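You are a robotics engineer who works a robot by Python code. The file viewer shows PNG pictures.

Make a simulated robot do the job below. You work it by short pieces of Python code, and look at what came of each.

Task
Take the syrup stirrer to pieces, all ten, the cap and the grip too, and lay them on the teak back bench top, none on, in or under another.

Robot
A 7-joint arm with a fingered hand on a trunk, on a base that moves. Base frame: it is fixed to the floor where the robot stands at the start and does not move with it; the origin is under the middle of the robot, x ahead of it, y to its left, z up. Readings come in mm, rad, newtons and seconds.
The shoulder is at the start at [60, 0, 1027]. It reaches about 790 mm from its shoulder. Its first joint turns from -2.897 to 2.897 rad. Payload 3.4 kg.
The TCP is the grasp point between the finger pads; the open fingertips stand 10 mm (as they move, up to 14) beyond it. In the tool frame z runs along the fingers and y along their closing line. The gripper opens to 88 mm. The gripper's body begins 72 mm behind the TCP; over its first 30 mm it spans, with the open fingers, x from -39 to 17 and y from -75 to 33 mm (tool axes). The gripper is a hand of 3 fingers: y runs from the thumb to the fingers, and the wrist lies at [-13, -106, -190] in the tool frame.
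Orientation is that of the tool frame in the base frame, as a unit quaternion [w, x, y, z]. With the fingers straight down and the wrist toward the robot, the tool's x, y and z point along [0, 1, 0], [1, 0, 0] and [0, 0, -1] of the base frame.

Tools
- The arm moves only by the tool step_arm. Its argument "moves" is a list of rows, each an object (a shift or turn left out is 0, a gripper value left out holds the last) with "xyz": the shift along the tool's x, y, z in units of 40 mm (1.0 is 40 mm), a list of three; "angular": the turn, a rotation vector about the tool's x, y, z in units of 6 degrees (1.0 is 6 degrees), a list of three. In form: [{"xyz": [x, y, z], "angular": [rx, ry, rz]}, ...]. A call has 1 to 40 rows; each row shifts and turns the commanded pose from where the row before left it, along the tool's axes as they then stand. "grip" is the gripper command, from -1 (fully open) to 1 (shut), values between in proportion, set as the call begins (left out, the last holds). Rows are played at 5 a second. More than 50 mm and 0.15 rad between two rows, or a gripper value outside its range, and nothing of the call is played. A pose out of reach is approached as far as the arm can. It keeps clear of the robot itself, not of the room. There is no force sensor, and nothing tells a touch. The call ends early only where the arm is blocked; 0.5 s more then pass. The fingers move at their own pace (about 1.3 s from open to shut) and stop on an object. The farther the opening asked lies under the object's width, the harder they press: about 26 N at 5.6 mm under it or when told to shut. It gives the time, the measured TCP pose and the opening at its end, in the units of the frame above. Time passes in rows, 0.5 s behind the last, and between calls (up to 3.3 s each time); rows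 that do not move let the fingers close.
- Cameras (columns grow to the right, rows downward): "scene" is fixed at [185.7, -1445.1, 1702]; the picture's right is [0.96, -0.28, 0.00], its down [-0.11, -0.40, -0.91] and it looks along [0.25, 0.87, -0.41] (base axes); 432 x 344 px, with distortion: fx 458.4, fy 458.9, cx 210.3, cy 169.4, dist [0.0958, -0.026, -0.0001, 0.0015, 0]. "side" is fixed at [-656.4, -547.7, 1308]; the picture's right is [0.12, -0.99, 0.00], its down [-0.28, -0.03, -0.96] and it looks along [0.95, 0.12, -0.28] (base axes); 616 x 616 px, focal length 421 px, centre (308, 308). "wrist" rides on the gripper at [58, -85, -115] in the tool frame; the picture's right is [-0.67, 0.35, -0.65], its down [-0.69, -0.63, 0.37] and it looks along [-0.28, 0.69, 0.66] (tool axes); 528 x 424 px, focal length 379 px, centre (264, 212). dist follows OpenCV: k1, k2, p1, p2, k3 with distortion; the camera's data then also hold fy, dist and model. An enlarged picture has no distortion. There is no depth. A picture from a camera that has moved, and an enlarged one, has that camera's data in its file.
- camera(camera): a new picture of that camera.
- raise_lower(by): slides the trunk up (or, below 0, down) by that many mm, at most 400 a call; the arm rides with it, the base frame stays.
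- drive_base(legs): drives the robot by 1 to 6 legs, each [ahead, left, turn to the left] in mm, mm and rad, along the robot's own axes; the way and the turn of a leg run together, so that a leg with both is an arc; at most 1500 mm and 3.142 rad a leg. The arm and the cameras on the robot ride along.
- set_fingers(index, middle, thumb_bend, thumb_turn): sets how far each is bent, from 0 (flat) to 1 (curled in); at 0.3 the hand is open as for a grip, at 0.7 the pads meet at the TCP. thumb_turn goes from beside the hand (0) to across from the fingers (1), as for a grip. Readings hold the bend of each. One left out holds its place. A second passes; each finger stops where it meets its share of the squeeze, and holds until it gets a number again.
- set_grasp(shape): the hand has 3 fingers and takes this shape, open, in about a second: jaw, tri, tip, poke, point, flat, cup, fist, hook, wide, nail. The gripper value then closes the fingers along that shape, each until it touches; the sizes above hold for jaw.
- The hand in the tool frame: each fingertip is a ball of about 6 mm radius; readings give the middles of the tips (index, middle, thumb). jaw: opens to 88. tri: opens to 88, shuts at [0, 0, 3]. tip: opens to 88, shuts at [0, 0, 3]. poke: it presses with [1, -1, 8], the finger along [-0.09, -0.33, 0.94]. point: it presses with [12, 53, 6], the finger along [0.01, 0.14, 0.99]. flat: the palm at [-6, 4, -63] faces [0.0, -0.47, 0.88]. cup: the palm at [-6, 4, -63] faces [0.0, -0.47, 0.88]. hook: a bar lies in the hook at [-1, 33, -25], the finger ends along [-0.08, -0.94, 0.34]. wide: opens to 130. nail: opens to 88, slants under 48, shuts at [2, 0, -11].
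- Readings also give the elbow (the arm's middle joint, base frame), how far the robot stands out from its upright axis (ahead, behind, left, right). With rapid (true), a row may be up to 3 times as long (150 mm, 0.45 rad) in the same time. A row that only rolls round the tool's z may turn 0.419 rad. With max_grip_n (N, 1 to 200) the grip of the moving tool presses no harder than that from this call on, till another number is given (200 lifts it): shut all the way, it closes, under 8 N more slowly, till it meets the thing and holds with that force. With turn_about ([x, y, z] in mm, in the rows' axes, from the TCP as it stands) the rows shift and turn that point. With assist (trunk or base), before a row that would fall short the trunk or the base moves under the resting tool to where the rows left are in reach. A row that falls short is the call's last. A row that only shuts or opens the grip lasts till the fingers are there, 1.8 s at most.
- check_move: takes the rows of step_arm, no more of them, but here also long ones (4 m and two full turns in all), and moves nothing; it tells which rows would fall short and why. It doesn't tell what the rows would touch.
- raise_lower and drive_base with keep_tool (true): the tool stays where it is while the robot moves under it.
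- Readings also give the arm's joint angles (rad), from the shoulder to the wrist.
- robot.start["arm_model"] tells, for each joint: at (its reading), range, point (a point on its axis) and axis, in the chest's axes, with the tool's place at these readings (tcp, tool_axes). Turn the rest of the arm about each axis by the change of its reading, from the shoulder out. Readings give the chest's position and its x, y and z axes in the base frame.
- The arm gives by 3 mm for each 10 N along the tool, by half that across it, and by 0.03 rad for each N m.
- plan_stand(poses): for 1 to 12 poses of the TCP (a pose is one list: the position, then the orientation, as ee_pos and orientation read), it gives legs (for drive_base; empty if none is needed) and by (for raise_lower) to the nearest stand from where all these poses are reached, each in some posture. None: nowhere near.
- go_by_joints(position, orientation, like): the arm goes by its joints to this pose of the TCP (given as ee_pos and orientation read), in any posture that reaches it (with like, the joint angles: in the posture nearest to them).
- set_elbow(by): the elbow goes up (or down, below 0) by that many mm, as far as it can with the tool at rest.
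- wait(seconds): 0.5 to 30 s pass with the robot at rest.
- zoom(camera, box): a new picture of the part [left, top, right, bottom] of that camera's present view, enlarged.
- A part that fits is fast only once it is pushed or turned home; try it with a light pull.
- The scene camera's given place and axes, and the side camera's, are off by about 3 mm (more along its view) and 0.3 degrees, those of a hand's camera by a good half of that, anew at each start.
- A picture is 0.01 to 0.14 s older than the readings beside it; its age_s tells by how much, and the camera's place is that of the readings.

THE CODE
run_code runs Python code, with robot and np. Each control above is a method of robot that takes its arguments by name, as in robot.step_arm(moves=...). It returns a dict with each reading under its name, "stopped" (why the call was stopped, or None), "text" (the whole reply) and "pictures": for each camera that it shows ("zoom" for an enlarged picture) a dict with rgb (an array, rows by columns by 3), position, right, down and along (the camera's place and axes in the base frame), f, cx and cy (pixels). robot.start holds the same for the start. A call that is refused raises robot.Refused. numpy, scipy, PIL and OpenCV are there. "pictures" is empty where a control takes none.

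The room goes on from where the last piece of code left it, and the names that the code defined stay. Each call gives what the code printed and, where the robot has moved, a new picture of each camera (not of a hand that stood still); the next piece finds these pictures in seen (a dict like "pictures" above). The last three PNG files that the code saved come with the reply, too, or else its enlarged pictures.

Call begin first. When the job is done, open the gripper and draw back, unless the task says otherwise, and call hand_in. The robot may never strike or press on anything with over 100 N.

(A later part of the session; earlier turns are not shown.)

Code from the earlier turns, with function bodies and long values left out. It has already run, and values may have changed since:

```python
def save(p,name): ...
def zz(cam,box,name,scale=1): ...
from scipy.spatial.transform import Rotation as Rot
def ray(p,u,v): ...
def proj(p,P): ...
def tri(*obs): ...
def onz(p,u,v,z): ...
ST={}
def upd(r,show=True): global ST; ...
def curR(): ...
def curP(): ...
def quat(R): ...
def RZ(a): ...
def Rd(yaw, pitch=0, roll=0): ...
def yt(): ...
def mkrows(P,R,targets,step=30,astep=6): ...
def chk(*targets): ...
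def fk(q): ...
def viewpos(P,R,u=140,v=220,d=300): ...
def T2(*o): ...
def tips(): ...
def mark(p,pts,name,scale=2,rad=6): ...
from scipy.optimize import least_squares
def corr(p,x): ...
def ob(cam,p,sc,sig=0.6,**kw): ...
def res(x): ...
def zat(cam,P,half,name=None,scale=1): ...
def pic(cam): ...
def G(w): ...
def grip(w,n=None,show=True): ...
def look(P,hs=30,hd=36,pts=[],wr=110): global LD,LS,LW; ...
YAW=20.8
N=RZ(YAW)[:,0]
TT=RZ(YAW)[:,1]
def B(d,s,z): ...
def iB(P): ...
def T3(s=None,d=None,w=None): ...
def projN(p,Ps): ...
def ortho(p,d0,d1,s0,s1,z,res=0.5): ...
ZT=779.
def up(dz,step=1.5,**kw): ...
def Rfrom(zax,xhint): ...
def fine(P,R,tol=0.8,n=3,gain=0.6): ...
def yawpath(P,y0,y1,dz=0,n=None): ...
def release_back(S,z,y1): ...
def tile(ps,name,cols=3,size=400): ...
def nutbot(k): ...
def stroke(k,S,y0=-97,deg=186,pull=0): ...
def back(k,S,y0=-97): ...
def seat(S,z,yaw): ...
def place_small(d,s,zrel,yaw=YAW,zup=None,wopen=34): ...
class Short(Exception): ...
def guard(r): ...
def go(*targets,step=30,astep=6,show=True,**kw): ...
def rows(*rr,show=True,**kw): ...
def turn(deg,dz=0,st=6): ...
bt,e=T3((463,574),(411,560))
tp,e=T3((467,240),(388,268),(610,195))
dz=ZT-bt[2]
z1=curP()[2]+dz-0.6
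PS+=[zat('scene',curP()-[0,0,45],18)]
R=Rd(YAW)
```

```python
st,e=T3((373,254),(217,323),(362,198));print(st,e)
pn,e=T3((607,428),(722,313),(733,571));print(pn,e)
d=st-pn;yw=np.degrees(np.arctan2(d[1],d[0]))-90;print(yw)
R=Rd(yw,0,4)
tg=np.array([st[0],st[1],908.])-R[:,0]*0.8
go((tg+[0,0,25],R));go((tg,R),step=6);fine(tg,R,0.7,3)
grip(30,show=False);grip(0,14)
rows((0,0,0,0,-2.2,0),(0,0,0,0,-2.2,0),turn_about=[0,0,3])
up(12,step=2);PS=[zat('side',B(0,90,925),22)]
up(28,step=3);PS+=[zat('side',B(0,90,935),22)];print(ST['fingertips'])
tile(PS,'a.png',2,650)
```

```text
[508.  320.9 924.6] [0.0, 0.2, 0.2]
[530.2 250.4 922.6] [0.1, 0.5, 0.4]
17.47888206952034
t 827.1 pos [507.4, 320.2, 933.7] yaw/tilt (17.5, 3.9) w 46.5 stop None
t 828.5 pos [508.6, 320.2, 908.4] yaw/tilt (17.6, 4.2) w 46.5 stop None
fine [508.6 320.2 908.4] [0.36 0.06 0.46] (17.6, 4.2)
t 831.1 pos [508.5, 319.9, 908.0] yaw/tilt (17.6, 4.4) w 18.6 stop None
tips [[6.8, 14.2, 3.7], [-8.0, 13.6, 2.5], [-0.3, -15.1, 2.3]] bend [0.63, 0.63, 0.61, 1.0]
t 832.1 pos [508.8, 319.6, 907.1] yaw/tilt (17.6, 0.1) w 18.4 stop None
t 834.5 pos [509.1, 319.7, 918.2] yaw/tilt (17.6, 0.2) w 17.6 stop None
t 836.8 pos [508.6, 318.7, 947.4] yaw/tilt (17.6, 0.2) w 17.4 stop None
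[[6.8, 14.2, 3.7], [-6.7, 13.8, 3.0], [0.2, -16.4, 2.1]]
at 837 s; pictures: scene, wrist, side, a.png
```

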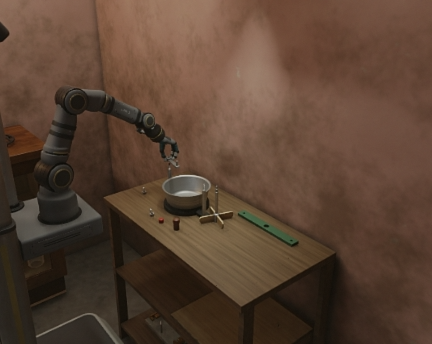

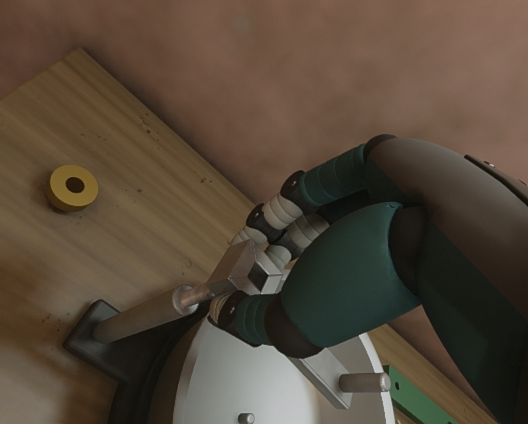

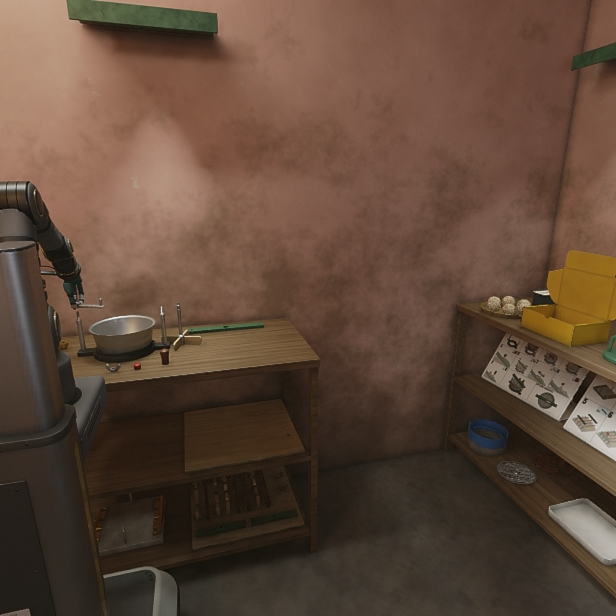

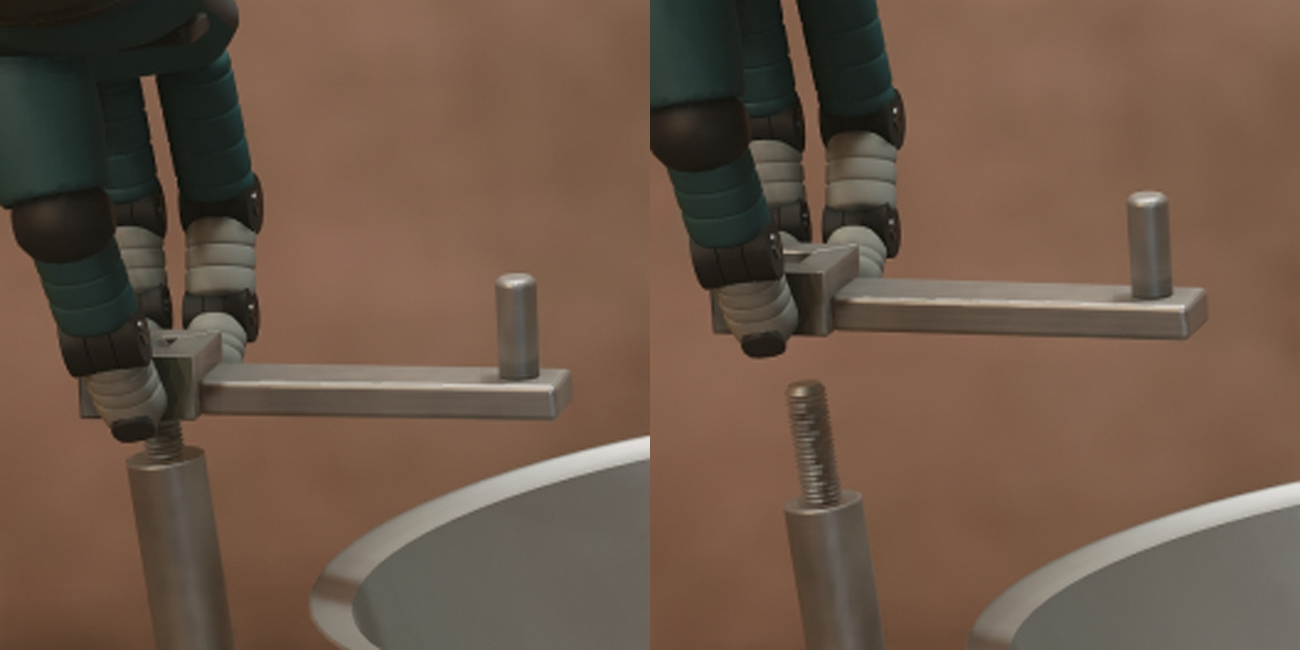

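```python
R=Rd(YAW)
print(chk((B(0,125,985),R),(B(-135,-220,985),R),(B(-135,-220,789),R)))
go((curP()*[1,1,0]+[0,0,985],None),(B(-135,-220,985),R),(B(-135,-220,812),R),step=22)
PS=[zat('side',B(-135,-255,800),22)]
go((curP()*[1,1,0]+[0,0,794],None),step=5)
go((curP()*[1,1,0]+[0,0,789.5],None),step=1.5)
assert curP()[2]<791.5
PS+=[zat('side',B(-135,-255,800),22)]
grip(27,show=False);grip(44)
up(50,step=10)
PS+=[zat('side',B(-135,-255,800),22)]
tile(PS,'a.png',3,480)
```

```text
every row is in reach
fingertips at the last pose, as now bent (base frame): [[516.0, -37.0, 786.0], [521.0, -50.0, 786.0], [490.0, -53.0, 787.0]]
t 843.4 pos [504.8, -47.6, 812.4] yaw/tilt (20.6, 0.1) w 17.3 stop None
t 844.7 pos [505.1, -49.2, 795.2] yaw/tilt (20.6, 0.1) w 17.3 stop None
t 846.0 pos [503.7, -48.6, 789.8] yaw/tilt (20.6, 0.0) w 17.4 stop None
t 848.1 pos [503.5, -48.5, 789.8] yaw/tilt (20.6, 0.0) w 44.0 stop None
tips [[7.5, 27.7, 2.8], [-7.1, 29.5, 3.7], [0.2, -29.4, 1.7]] bend [0.5, 0.49, 0.5, 1.0]
t 849.6 pos [505.2, -49.5, 839.4] yaw/tilt (20.6, 0.0) w 44.1 stop None
at 850 s; pictures: scene, wrist, side, a.png
```

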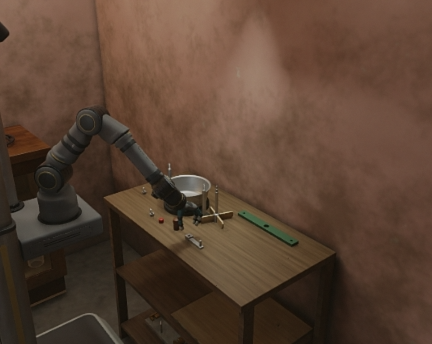

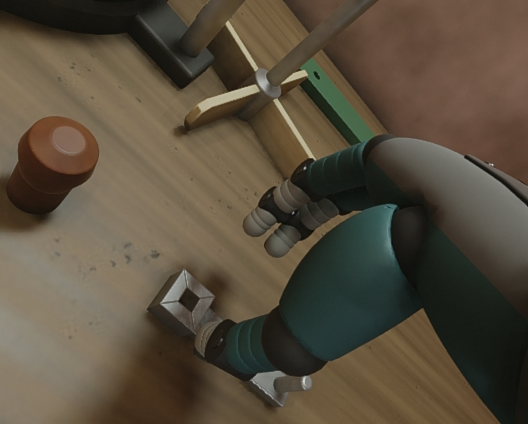

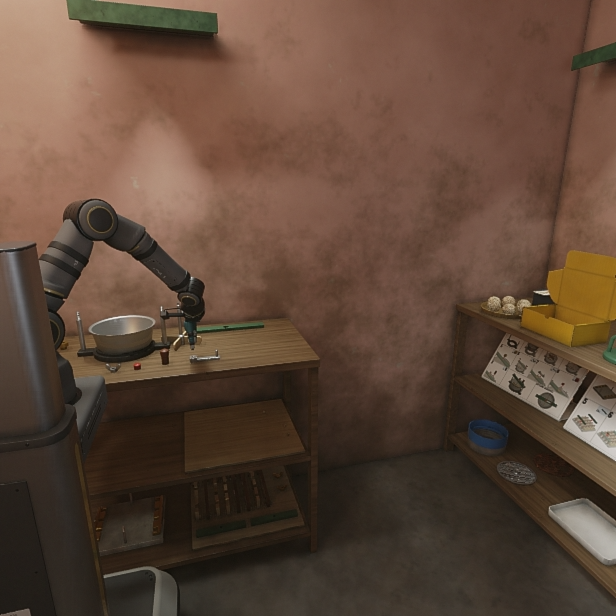

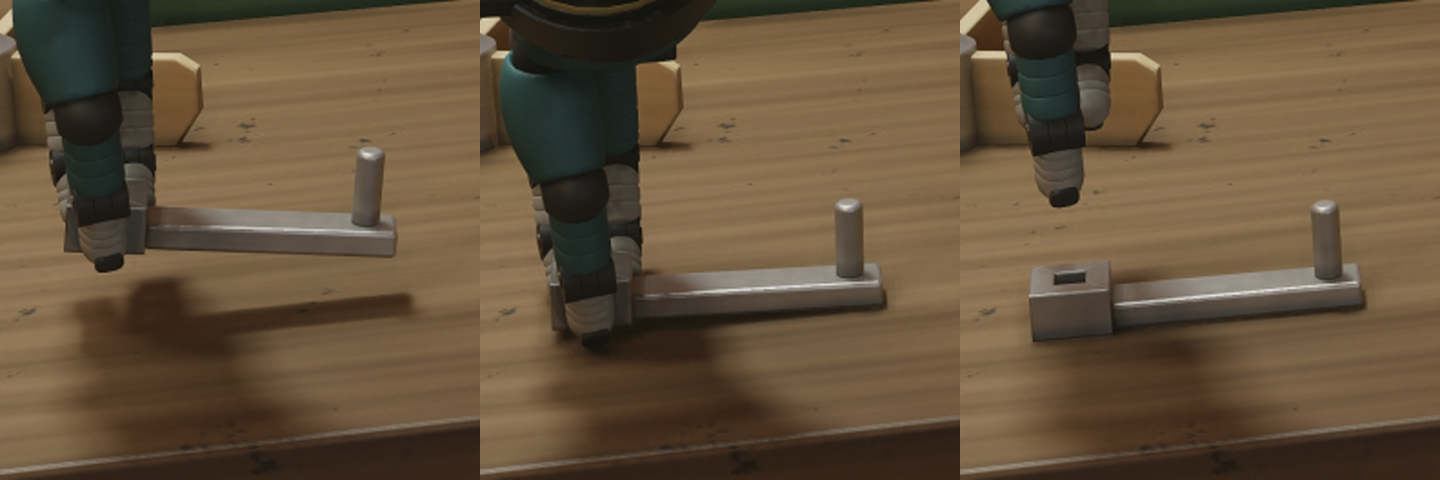

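```python
R=Rd(YAW)
go((curP()*[1,1,0]+[0,0,1000],R),(B(-20,-40,1010),R),step=25)
def circ(d,s,r,z,n=24): return [B(d+r*np.cos(a),s+r*np.sin(a),z) for a in np.linspace(0,2*np.pi,n,endpoint=False)]
LS=zat('scene',B(0,0,835),32);LD=zat('side',B(0,0,835),42);LW=zat('wrist',B(0,0,835),170)
pts=circ(0,0,101,868)+circ(0,0,76,803)
mark(LS,pts,'a.png',2,rad=.7);mark(LD,pts,'b.png',1.5,rad=.7);mark(LW,pts,'c.png',1.6,rad=.7)
```

```text
t 853.2 pos [546.6, 163.5, 1010.9] yaw/tilt (20.6, 0.0) w 44.1 stop None
at 853 s; pictures: scene, wrist, side, a.png, b.png, c.png
```

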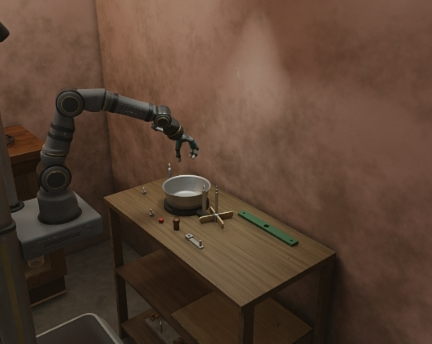

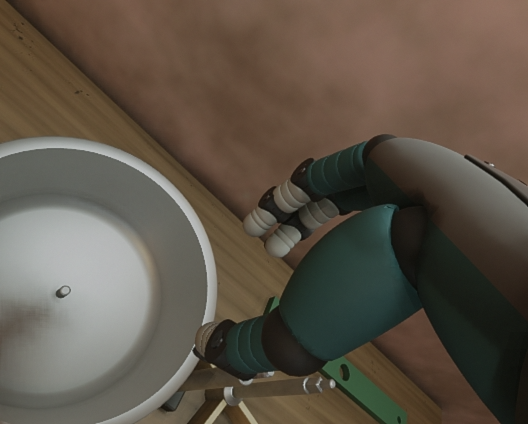

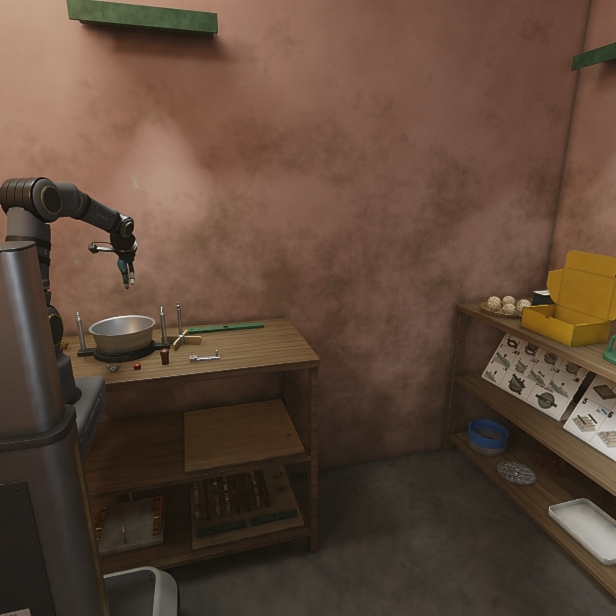

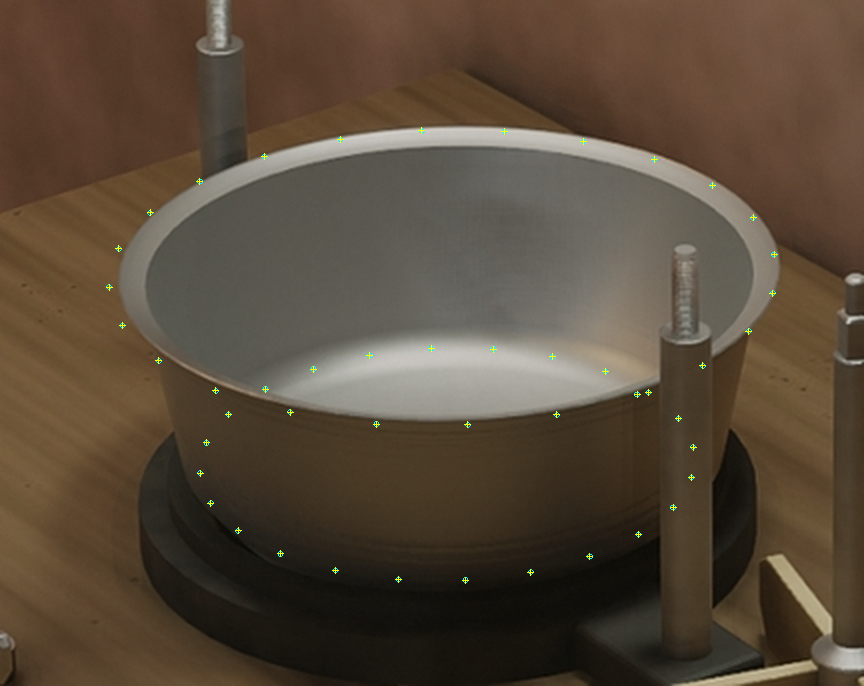

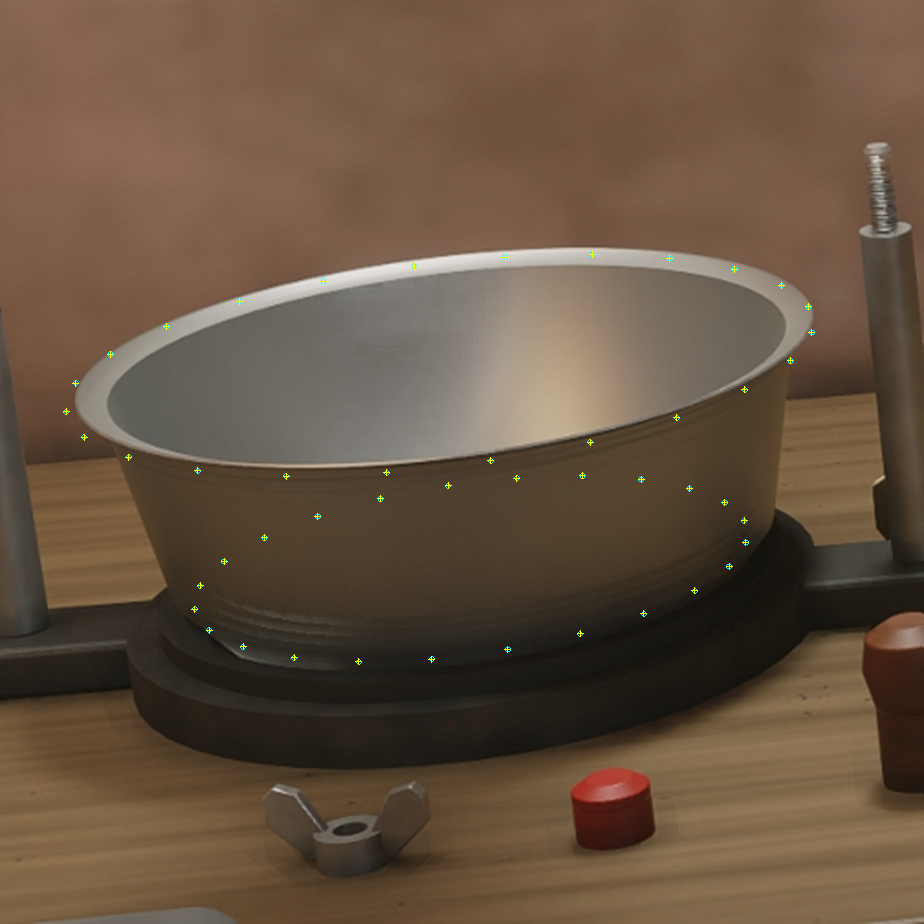

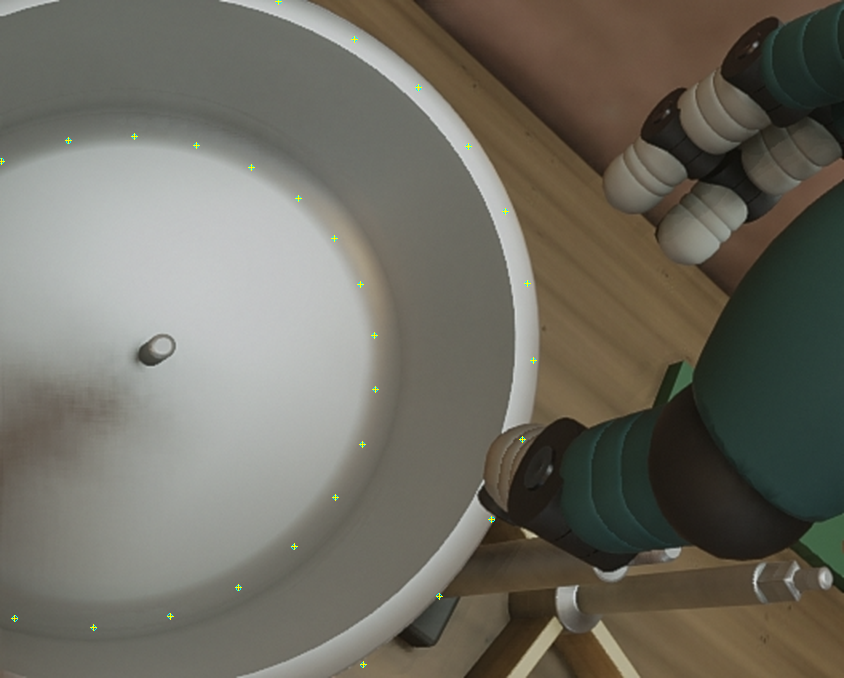

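```python
BC=B(1.5,-1.2,0)
def bowlpose(yaw,C=BC,zp=826,pitch=-28):
    u=RZ(yaw)[:,0];R=Rd(yaw,pitch)
    Pp=C+u*85.3+[0,0,zp];return Pp-R[:,2]*3,R,(u*0.191+np.array([0,0,.982]))
for yaw in (-100,-114,-135,-159):
    P,R,w=bowlpose(yaw)
    mid=Rd((yaw+YAW)/2,-14)
    print(yaw,chk((P+w*130,mid),(P+w*130,R),(P,R),(P+[0,0,175],R)).split('\n')[0][:200])
print(ST['joint angles'])
```

```text
-100 every row is in reach
-114 every row is in reach
-135 every row is in reach
-159 every row is in reach
[0.218, 0.194, -0.155, 1.733, 0.4, 0.637, -0.595]
at 853 s; pictures: scene, wrist, side
```

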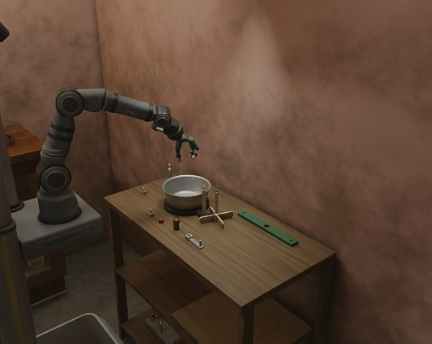

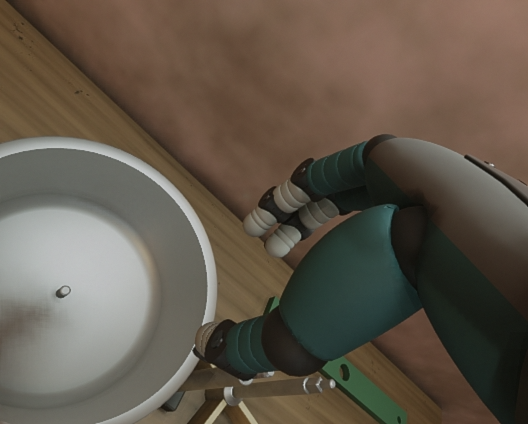

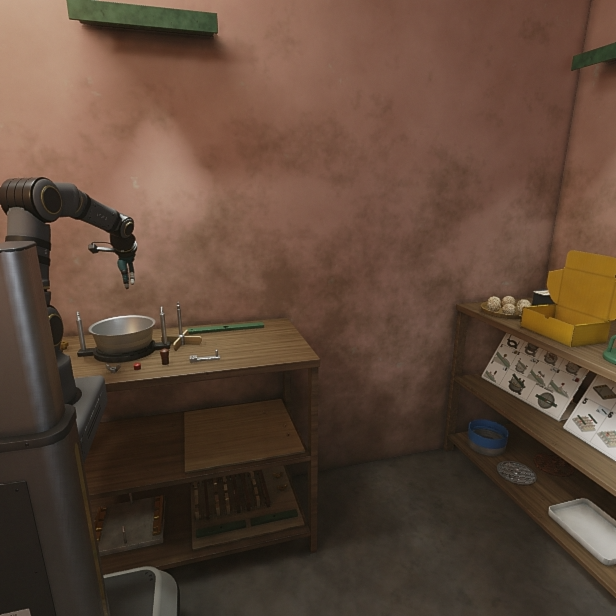

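```python
YB=-130
P,R,w=bowlpose(YB)
grip(46,show=False)
go((P+w*170,Rd(-55,-14)),(P+w*170,R),astep=7)
go((P+w*70,R),step=15);fine(P+w*70,R,1.0,2)
PS=[zat('scene',P+[0,0,50],26),zat('side',P+[0,0,50],30)]
go((P+w*30,R),step=6)
PS+=[zat('scene',P+[0,0,40],26),zat('side',P+[0,0,40],30)]
tile(PS,'a.png',2,600);print(ST['joint angles'],ST['elbow'])
```

```text
t 858.6 pos [478.0, 108.4, 994.6] yaw/tilt (-129.4, 28.0) w 45.2 stop None
t 860.4 pos [492.4, 129.2, 896.3] yaw/tilt (-129.9, 28.0) w 45.2 stop None
fine [489.  127.3 898.4] [-1.2   0.15  1.01] (-130.2, 27.7)
t 863.6 pos [495.1, 134.1, 856.1] yaw/tilt (-130.1, 28.4) w 45.2 stop None
[-0.105, 0.569, -0.485, 1.712, 0.171, 1.028, 2.225] [220.4, 168.4, 1230.7]
at 864 s; pictures: scene, wrist, side, a.png
```

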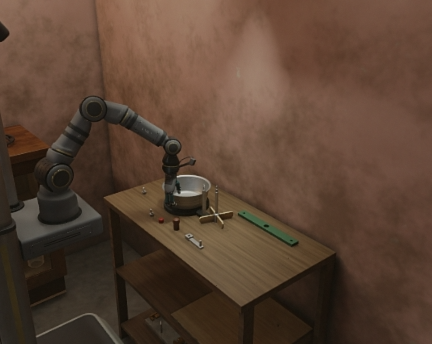

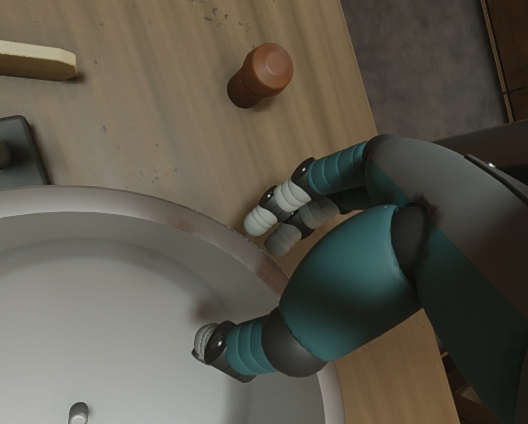

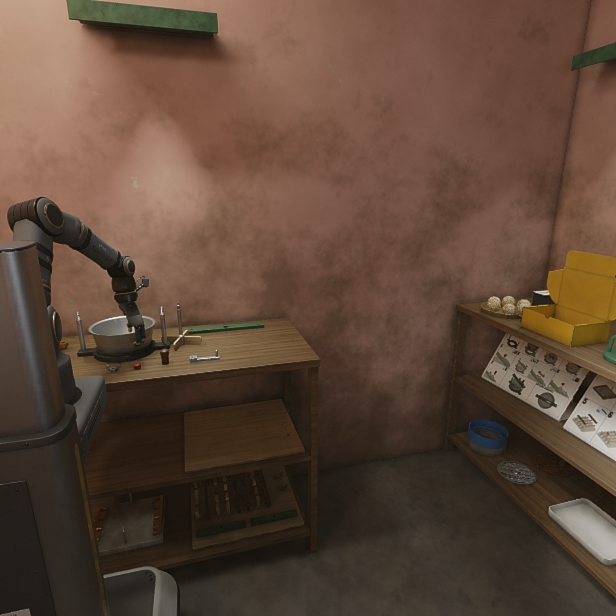

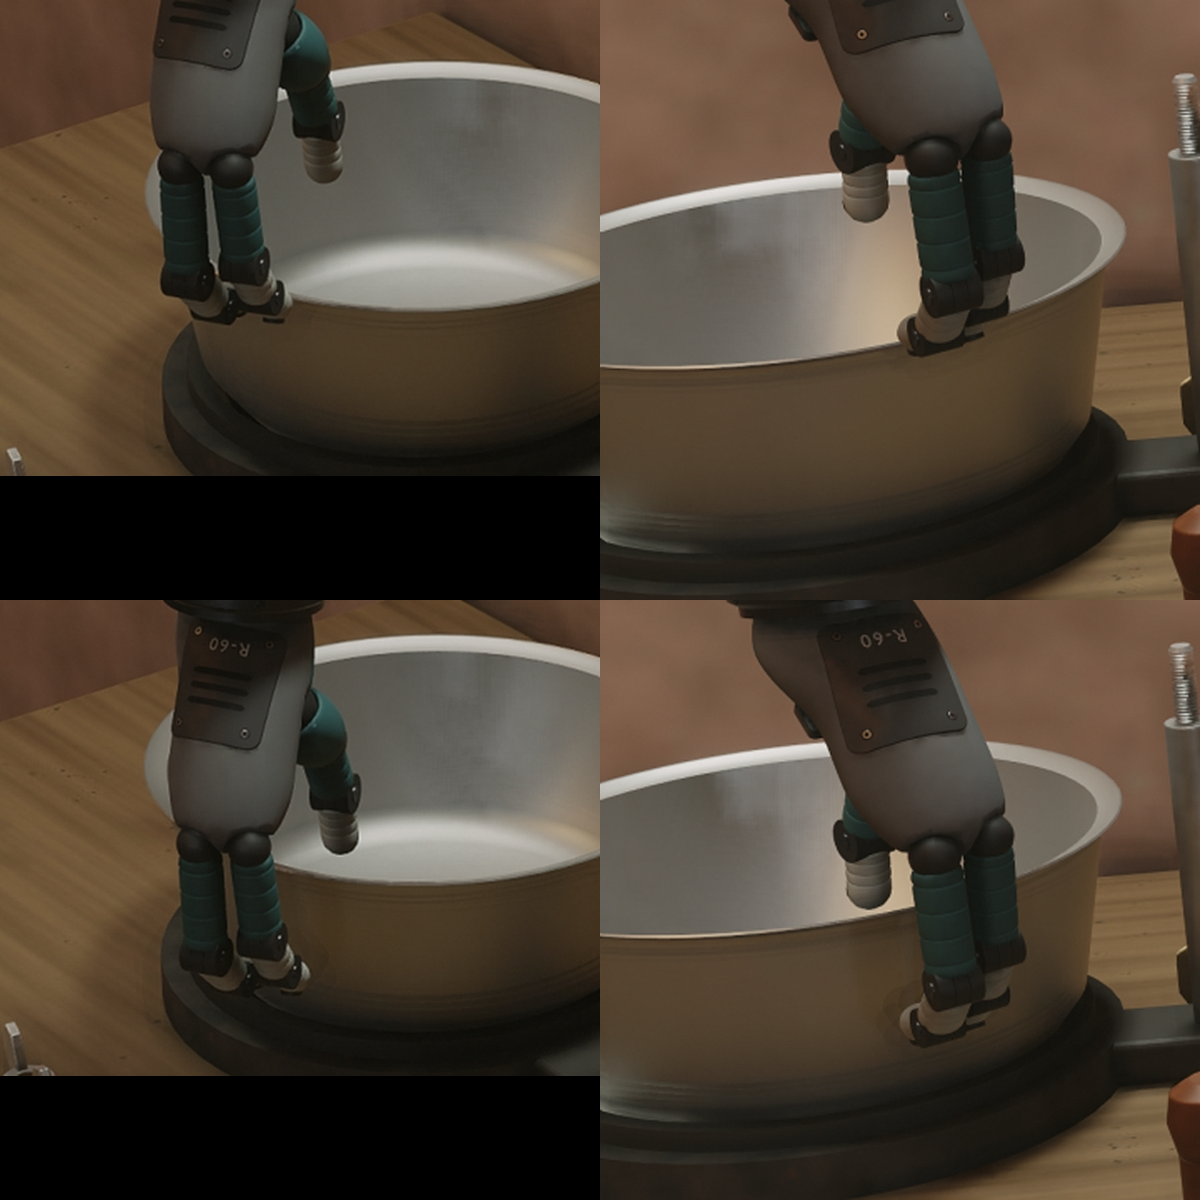

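```python
grip(36,show=False)
go((P,R),step=5);fine(P,R,1.0,2)
grip(16);grip(0,200)
PG=curP().copy()
PS=[zat('scene',B(0,0,850),36),zat('side',B(0,0,850),48)]
up(20,step=2.5);print(ST['fingertips'])
PS+=[zat('scene',B(0,0,850),36),zat('side',B(0,0,850),48)]
tile(PS,'a.png',2,650)
```

```text
t 866.1 pos [499.5, 136.3, 829.8] yaw/tilt (-130.0, 27.9) w 35.9 stop None
fine [500.6 137.4 827.4] [ 1.81  0.01 -1.25] (-130.0, 28.3)
t 868.3 pos [500.5, 137.4, 827.4] yaw/tilt (-130.0, 28.3) w 17.1 stop None
tips [[6.5, 12.9, 3.5], [-6.8, 12.9, 3.6], [0.0, -14.2, 1.9]] bend [0.63, 0.64, 0.62, 1.0]
t 870.0 pos [499.2, 138.3, 828.1] yaw/tilt (-130.1, 27.9) w 0.2 stop None
tips [[6.5, 3.8, 2.9], [-8.4, 5.4, 3.2], [1.3, -5.7, 2.5]] bend [0.7, 0.71, 0.69, 1.0]
t 872.2 pos [499.7, 138.0, 847.4] yaw/tilt (-130.1, 28.2) w 0.5 stop None
[[5.8, 4.9, 2.4], [-8.4, 5.4, 3.2], [-0.1, -5.6, 2.1]]
at 872 s; pictures: scene, wrist, side, a.png
```

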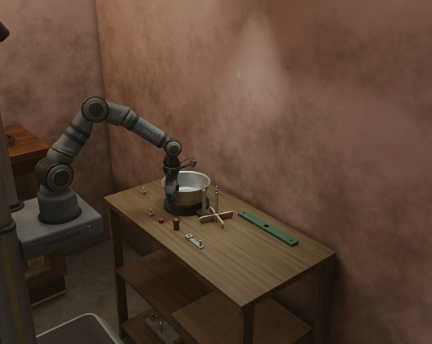

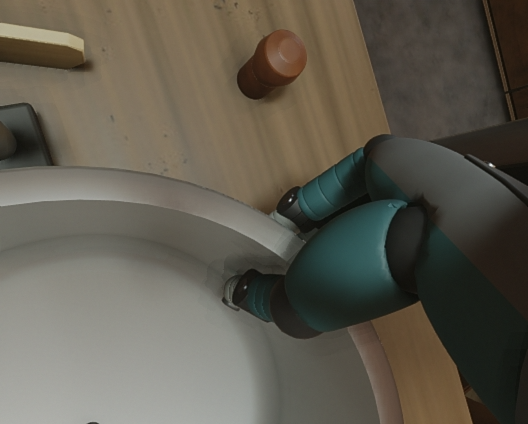

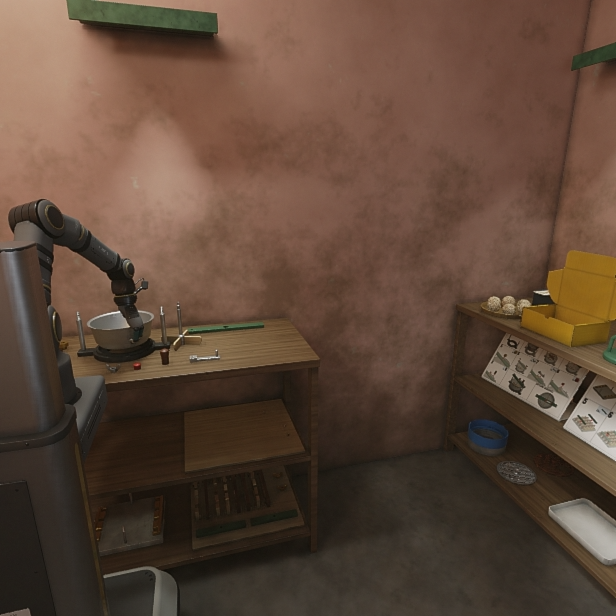

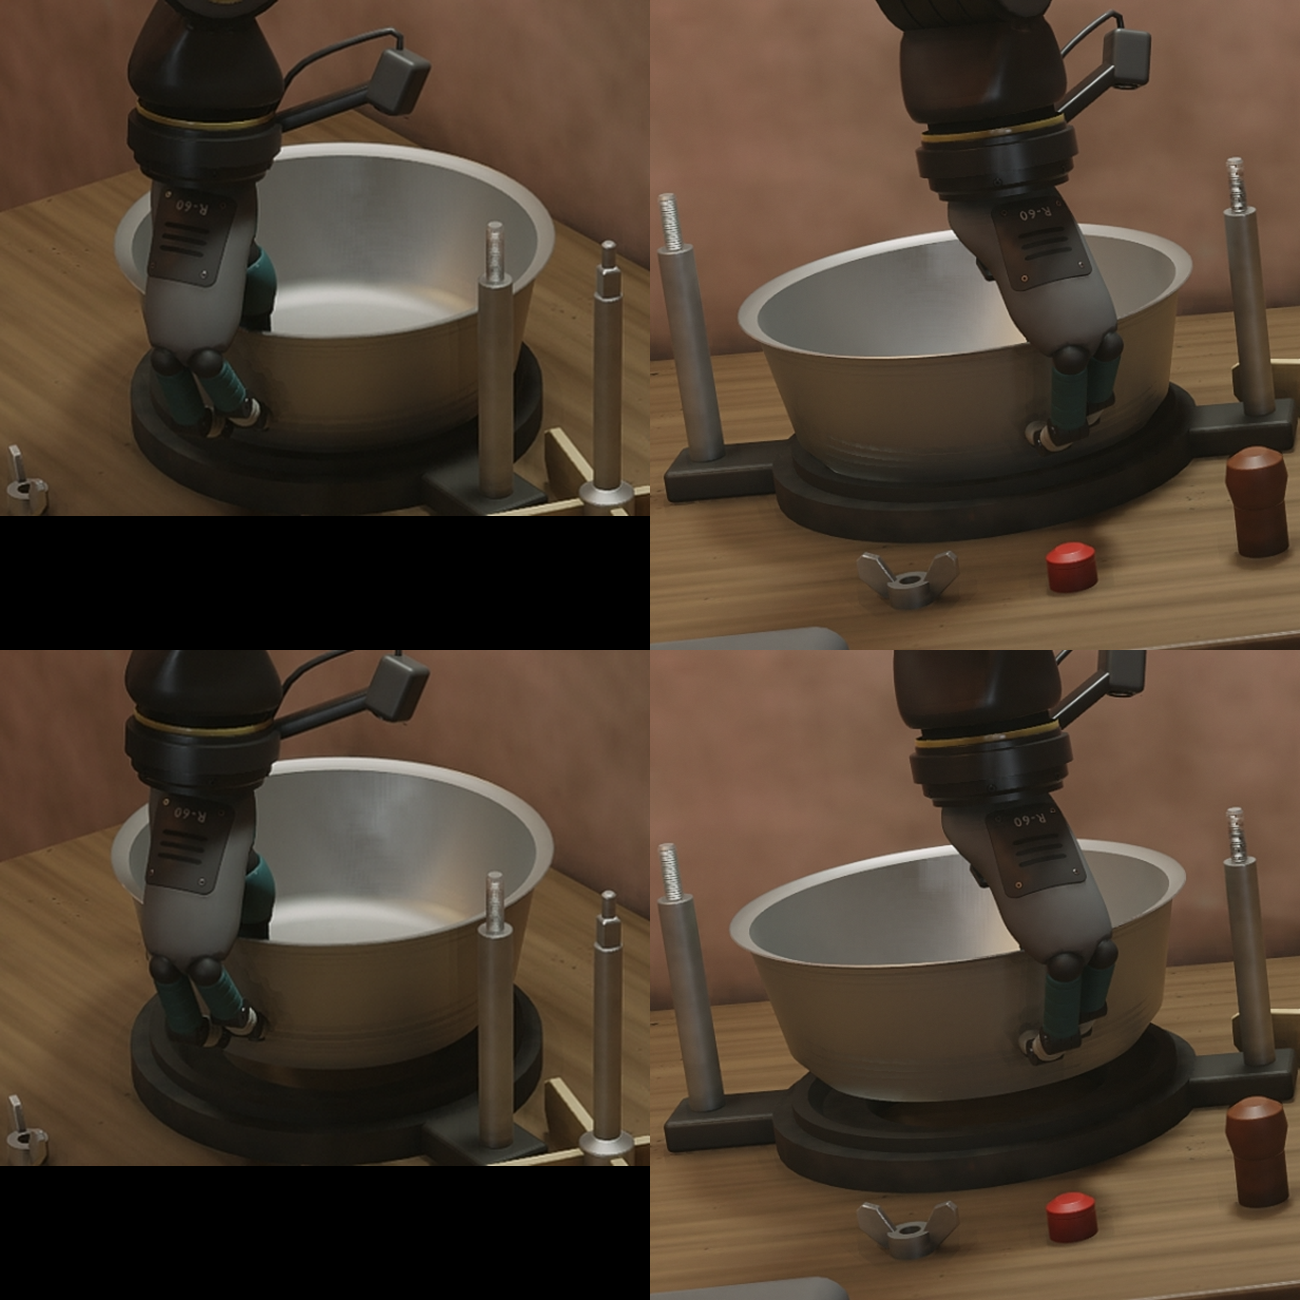

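```python
go((PG+[0,0,175],None),step=12);print(ST['fingertips'])
PS=[zat('scene',B(0,-60,950),50),zat('side',B(0,-60,950),62)]
tile(PS,'a.png',2,650)
```

```text
t 875.4 pos [499.3, 139.7, 1003.9] yaw/tilt (-130.0, 28.2) w 0.5 stop None
[[5.8, 4.9, 2.4], [-8.4, 5.4, 3.2], [-1.2, -5.4, 1.9]]
at 875 s; pictures: scene, wrist, side, a.png
```

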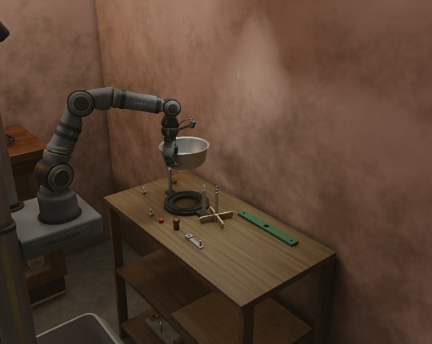

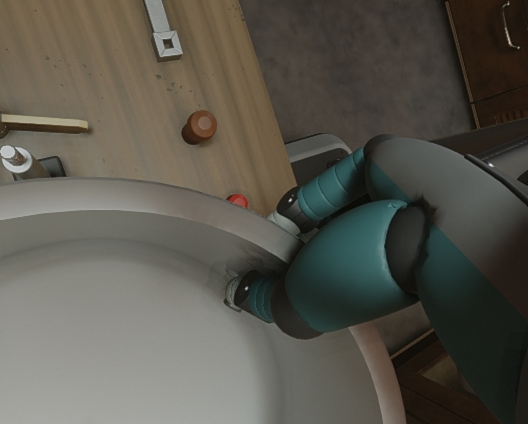

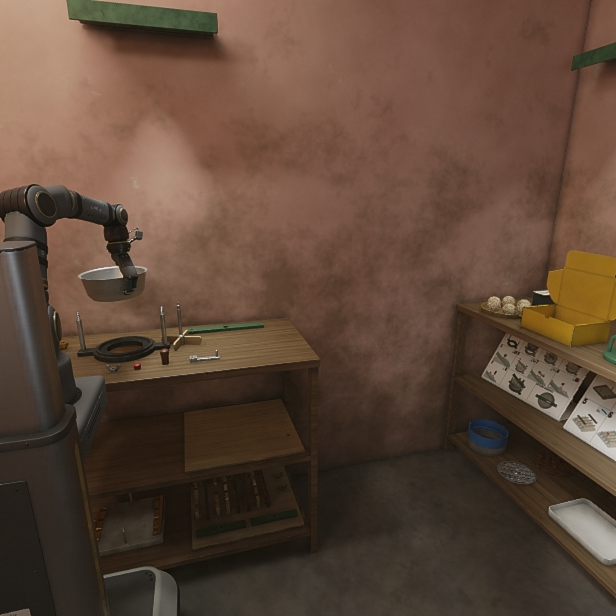

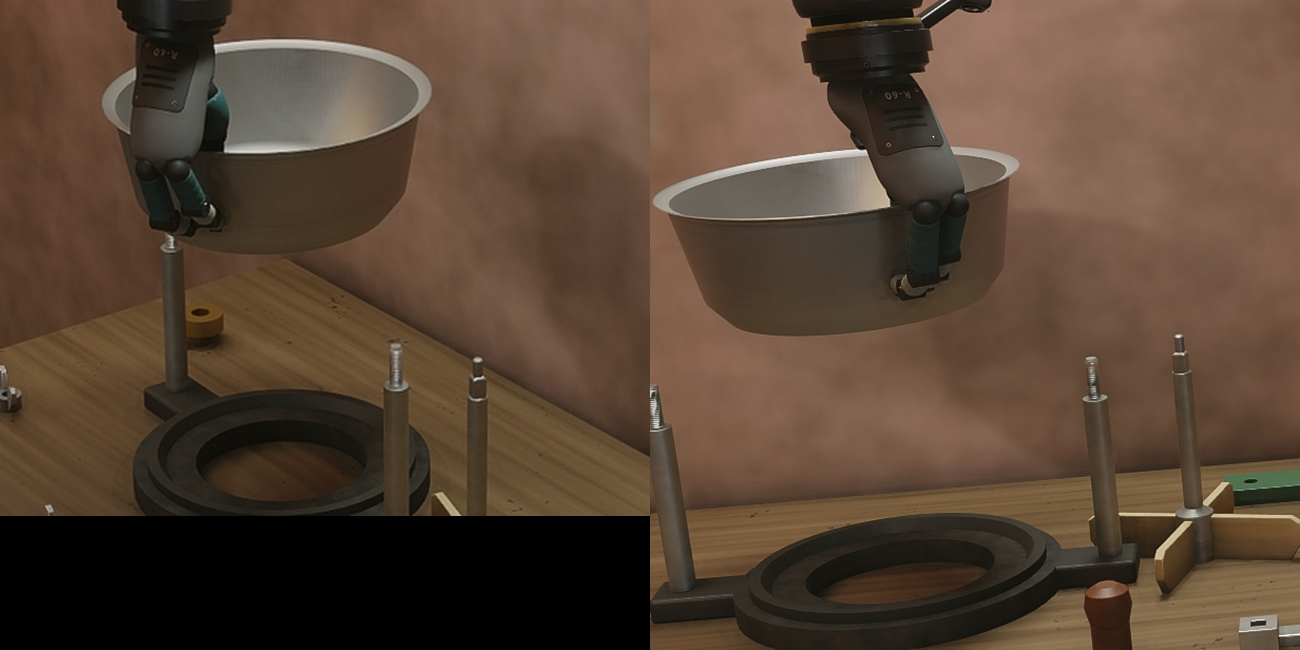

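```python
r=upd(robot.drive_base(legs=[[0,-370,0]]));guard(r);print(r['robot x, y, heading'],ST['fingertips'])
off=PG-BC;off[2]=0
Rb=Rd(YB,-28)
tg=B(-25,-464,0)+off
print(chk((tg+[0,0,1003],Rb),(tg+[0,0,810],Rb)))
go((tg+[0,0,1003],Rb),step=15)
go((tg+[0,0,845],Rb),step=15)
dzb=curP()[2]-PG[2]
LS=zat('scene',B(-25,-464,840),42);mark(LS,circ(-25,-464,100.3,870+dzb)+circ(-25,-464,73,795+dzb),'a.png',2,rad=.7)
```

```text
t 878.2 pos [636.1, -201.6, 1003.5] yaw/tilt (-130.0, 28.3) w 0.0 stop None
[149.1, -261.0, 0.381] [[9.9, 4.4, 2.8], [-8.6, 5.6, 3.1], [-1.2, -5.4, 1.9]]
every row is in reach
fingertips at the last pose, as now bent (base frame): [[645.0, -313.0, 805.0], [630.0, -303.0, 804.0], [642.0, -299.0, 811.0]]
t 880.2 pos [638.2, -303.5, 1002.1] yaw/tilt (-130.0, 27.7) w 0.3 stop None
t 883.2 pos [640.8, -303.8, 845.6] yaw/tilt (-129.7, 28.2) w 0.4 stop None
at 883 s; pictures: scene, wrist, side, a.png
```

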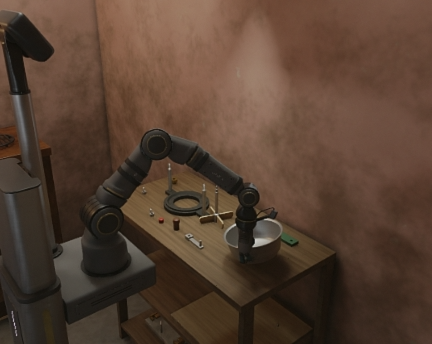

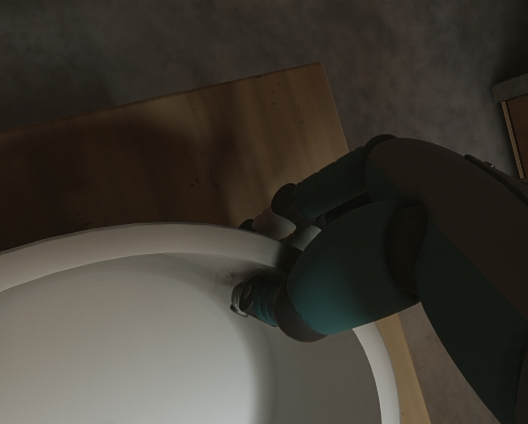

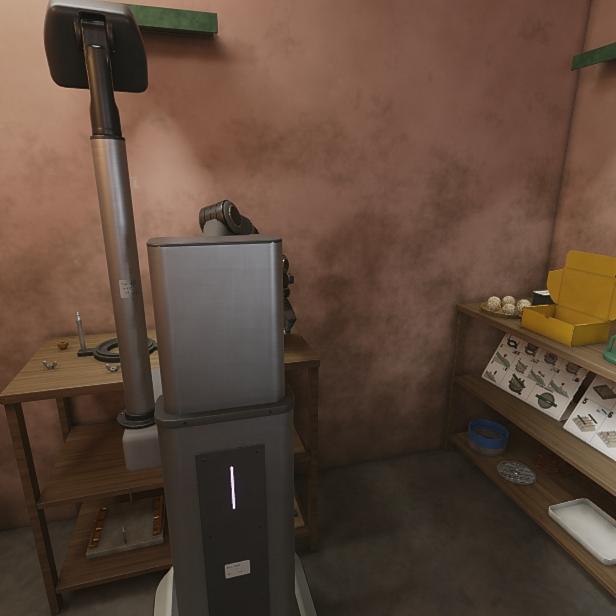

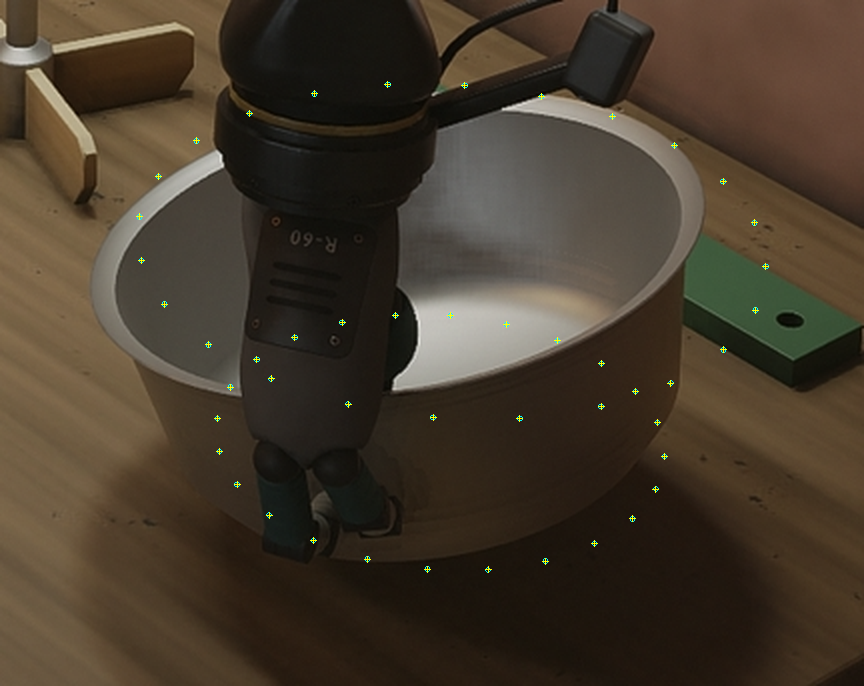

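```python
def fitbowl(p,px,sc=2):
    Pp=curP()+curR()[:,2]*3
    def model(x):
        n=np.array([x[3],x[4],1.]);n/=np.linalg.norm(n);return x[:3],n
    def res(x):
        c,n=model(x);out=[]
        for u,v in px:
            o,d=ray(p,u/sc,v/sc);t=((c-o)@n)/(d@n);out.append(np.linalg.norm(o+t*d-c)-100.3)
        q=Pp-c;h=q@n;r=np.linalg.norm(q-h*n)
        out+=[(r-(94+h*0.195))*1.5,(h+44)*0.3]
        return out
    s=least_squares(res,np.r_[B(-25,-464,885),0,0]);c,n=model(s.x)
    print(np.round(s.fun,1));return c,n
c,n=fitbowl(LS,[(91,290),(110,225),(160,181),(215,151),(540,97),(620,111),(680,153),(704,210),(690,258),(640,305),(560,350),(470,380),(400,393),(235,395),(170,378),(115,340)])
print(iB(c),n@N,n@TT,np.degrees(np.arccos(n[2])))
def ringpts(c,n,r,h):
    a=np.cross(n,[1,0,0]);a/=np.linalg.norm(a);b=np.cross(n,a)
    return [c+n*h+r*(a*np.cos(t)+b*np.sin(t)) for t in np.linspace(0,2*np.pi,30,endpoint=False)]
bot=ringpts(c,n,73,-75);print('lowest',min(q[2] for q in bot))
mark(LS,ringpts(c,n,100.3,0)+bot,'a.png',2,rad=.7)
```

```text
[-0.7  1.2  0.5 -0.7 -0.9  1.6 -0.7 -0.2  1.  -0.  -0.2 -0.3 -0.5  0.8
  0.8 -0.7 -0.1  0.2]
[ -33.2 -446.5  883.4] -0.1075529643837279 0.18053572259109626 12.130831098455033
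lowest 794.7512422876754
at 883 s; pictures: a.png
```

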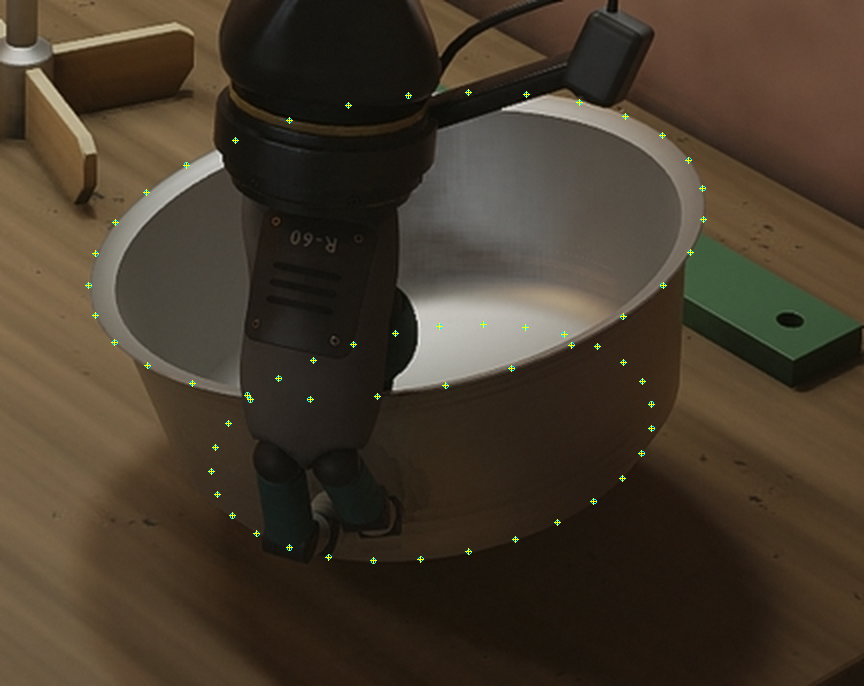

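```python
axv=np.cross(n,[0,0,1]);Q=Rot.from_rotvec(axv/np.linalg.norm(axv)*np.arccos(n[2])).as_matrix()
P0_=curP();c2=P0_+Q@(c-P0_);print(iB(c2))
dz=(ZT+75+8)-c2[2];print(dz)
shift=(B(-28,-460,0)-c2)*[1,1,0];print(shift)
R2=Q@curR()
go((P0_+shift+[0,0,-5],R2),astep=2.5)
go((P0_+shift+[0,0,dz],R2),step=5)
c3=c2+(curP()-P0_)
LS=zat('scene',B(-25,-464,830),42);mark(LS,ringpts(c3,np.array([0,0,1.]),100.3,0)+ringpts(c3,np.array([0,0,1.]),73,-75),'a.png',2,rad=.7);print(ST['fingertips'],iB(c3))
```

```text
[ -28.9 -453.7  886.4]
-24.383291606328385
[ 3.14 -5.59 -0.  ]
t 884.7 pos [643.4, -310.9, 841.2] yaw/tilt (-136.3, 30.3) w 0.9 stop None
t 886.4 pos [642.7, -309.5, 820.4] yaw/tilt (-136.0, 30.2) w 1.5 stop None
[[3.4, 6.3, 2.3], [-11.0, 3.3, 2.1], [-1.3, -6.4, 2.2]] [ -29.2 -459.7  861.2]
at 886 s; pictures: scene, wrist, side, a.png
```

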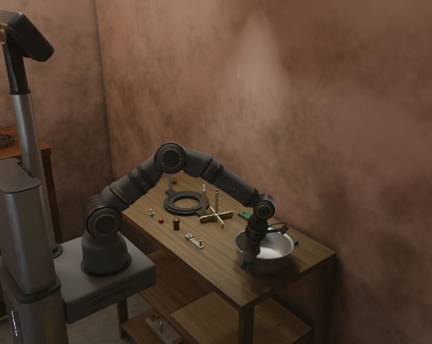

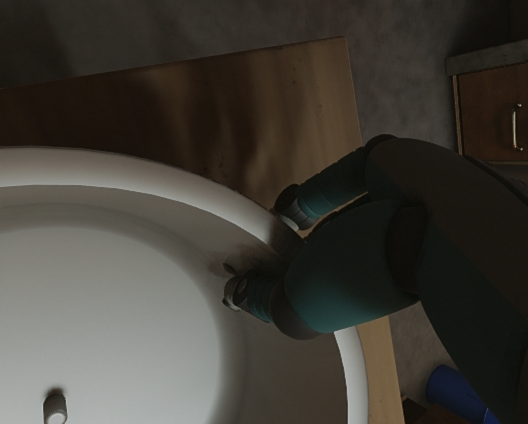

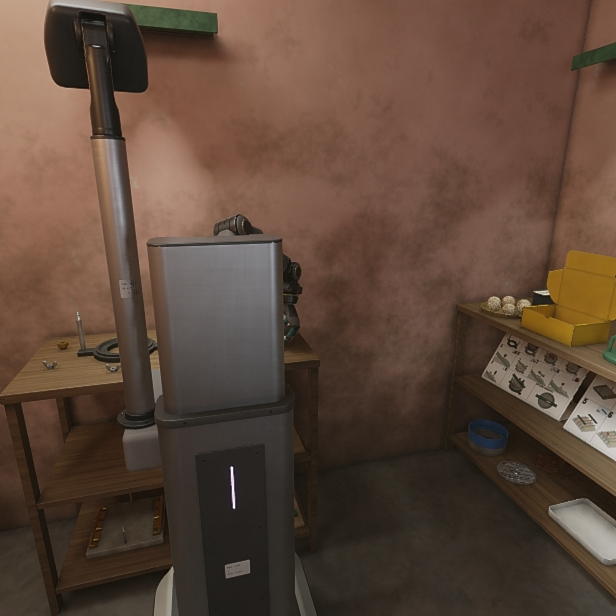

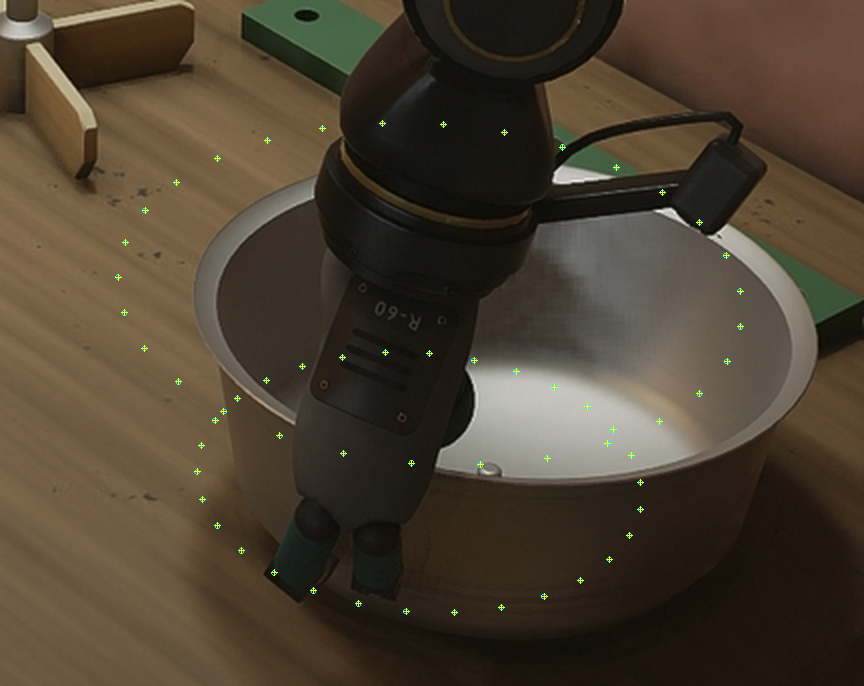

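```python
c,n=fitbowl(LS,[(193,290),(205,245),(245,205),(310,175),(570,168),(740,232),(795,285),(817,340),(805,390),(765,432),(690,467),(600,482),(520,483),(450,476),(290,422),(240,385),(205,338)])
print(iB(c),n@N,n@TT,np.degrees(np.arccos(n[2])))
bot=ringpts(c,n,73,-75);print('lowest',min(q[2] for q in bot),iB(min(bot,key=lambda q:q[2])),'highest',max(q[2] for q in bot),iB(max(bot,key=lambda q:q[2])))
Pp=curP()+curR()[:,2]*3;print('pinch',iB(Pp),(Pp-c)@n)
mark(LS,ringpts(c,n,100.3,0)+bot,'a.png',2,rad=.7)
```

```text
[-0.6  0.2  0.5  0.4 -0.9  0.6 -0.   0.1 -0.1 -0.   0.2 -0.4 -0.3  0.4
  0.8  0.2 -0.7 -0.1  0.3]
[ -15.6 -480.4  856.9] 0.046095699829588166 0.006962021866193279 2.6720109645564913
lowest 778.6194510092537 [  52.9 -469.2  778.6] highest 785.4253957186213 [ -91.  -492.5  785.4]
pinch [ -97.4 -511.2  817.8] -43.077348936867665
at 886 s; pictures: a.png
```

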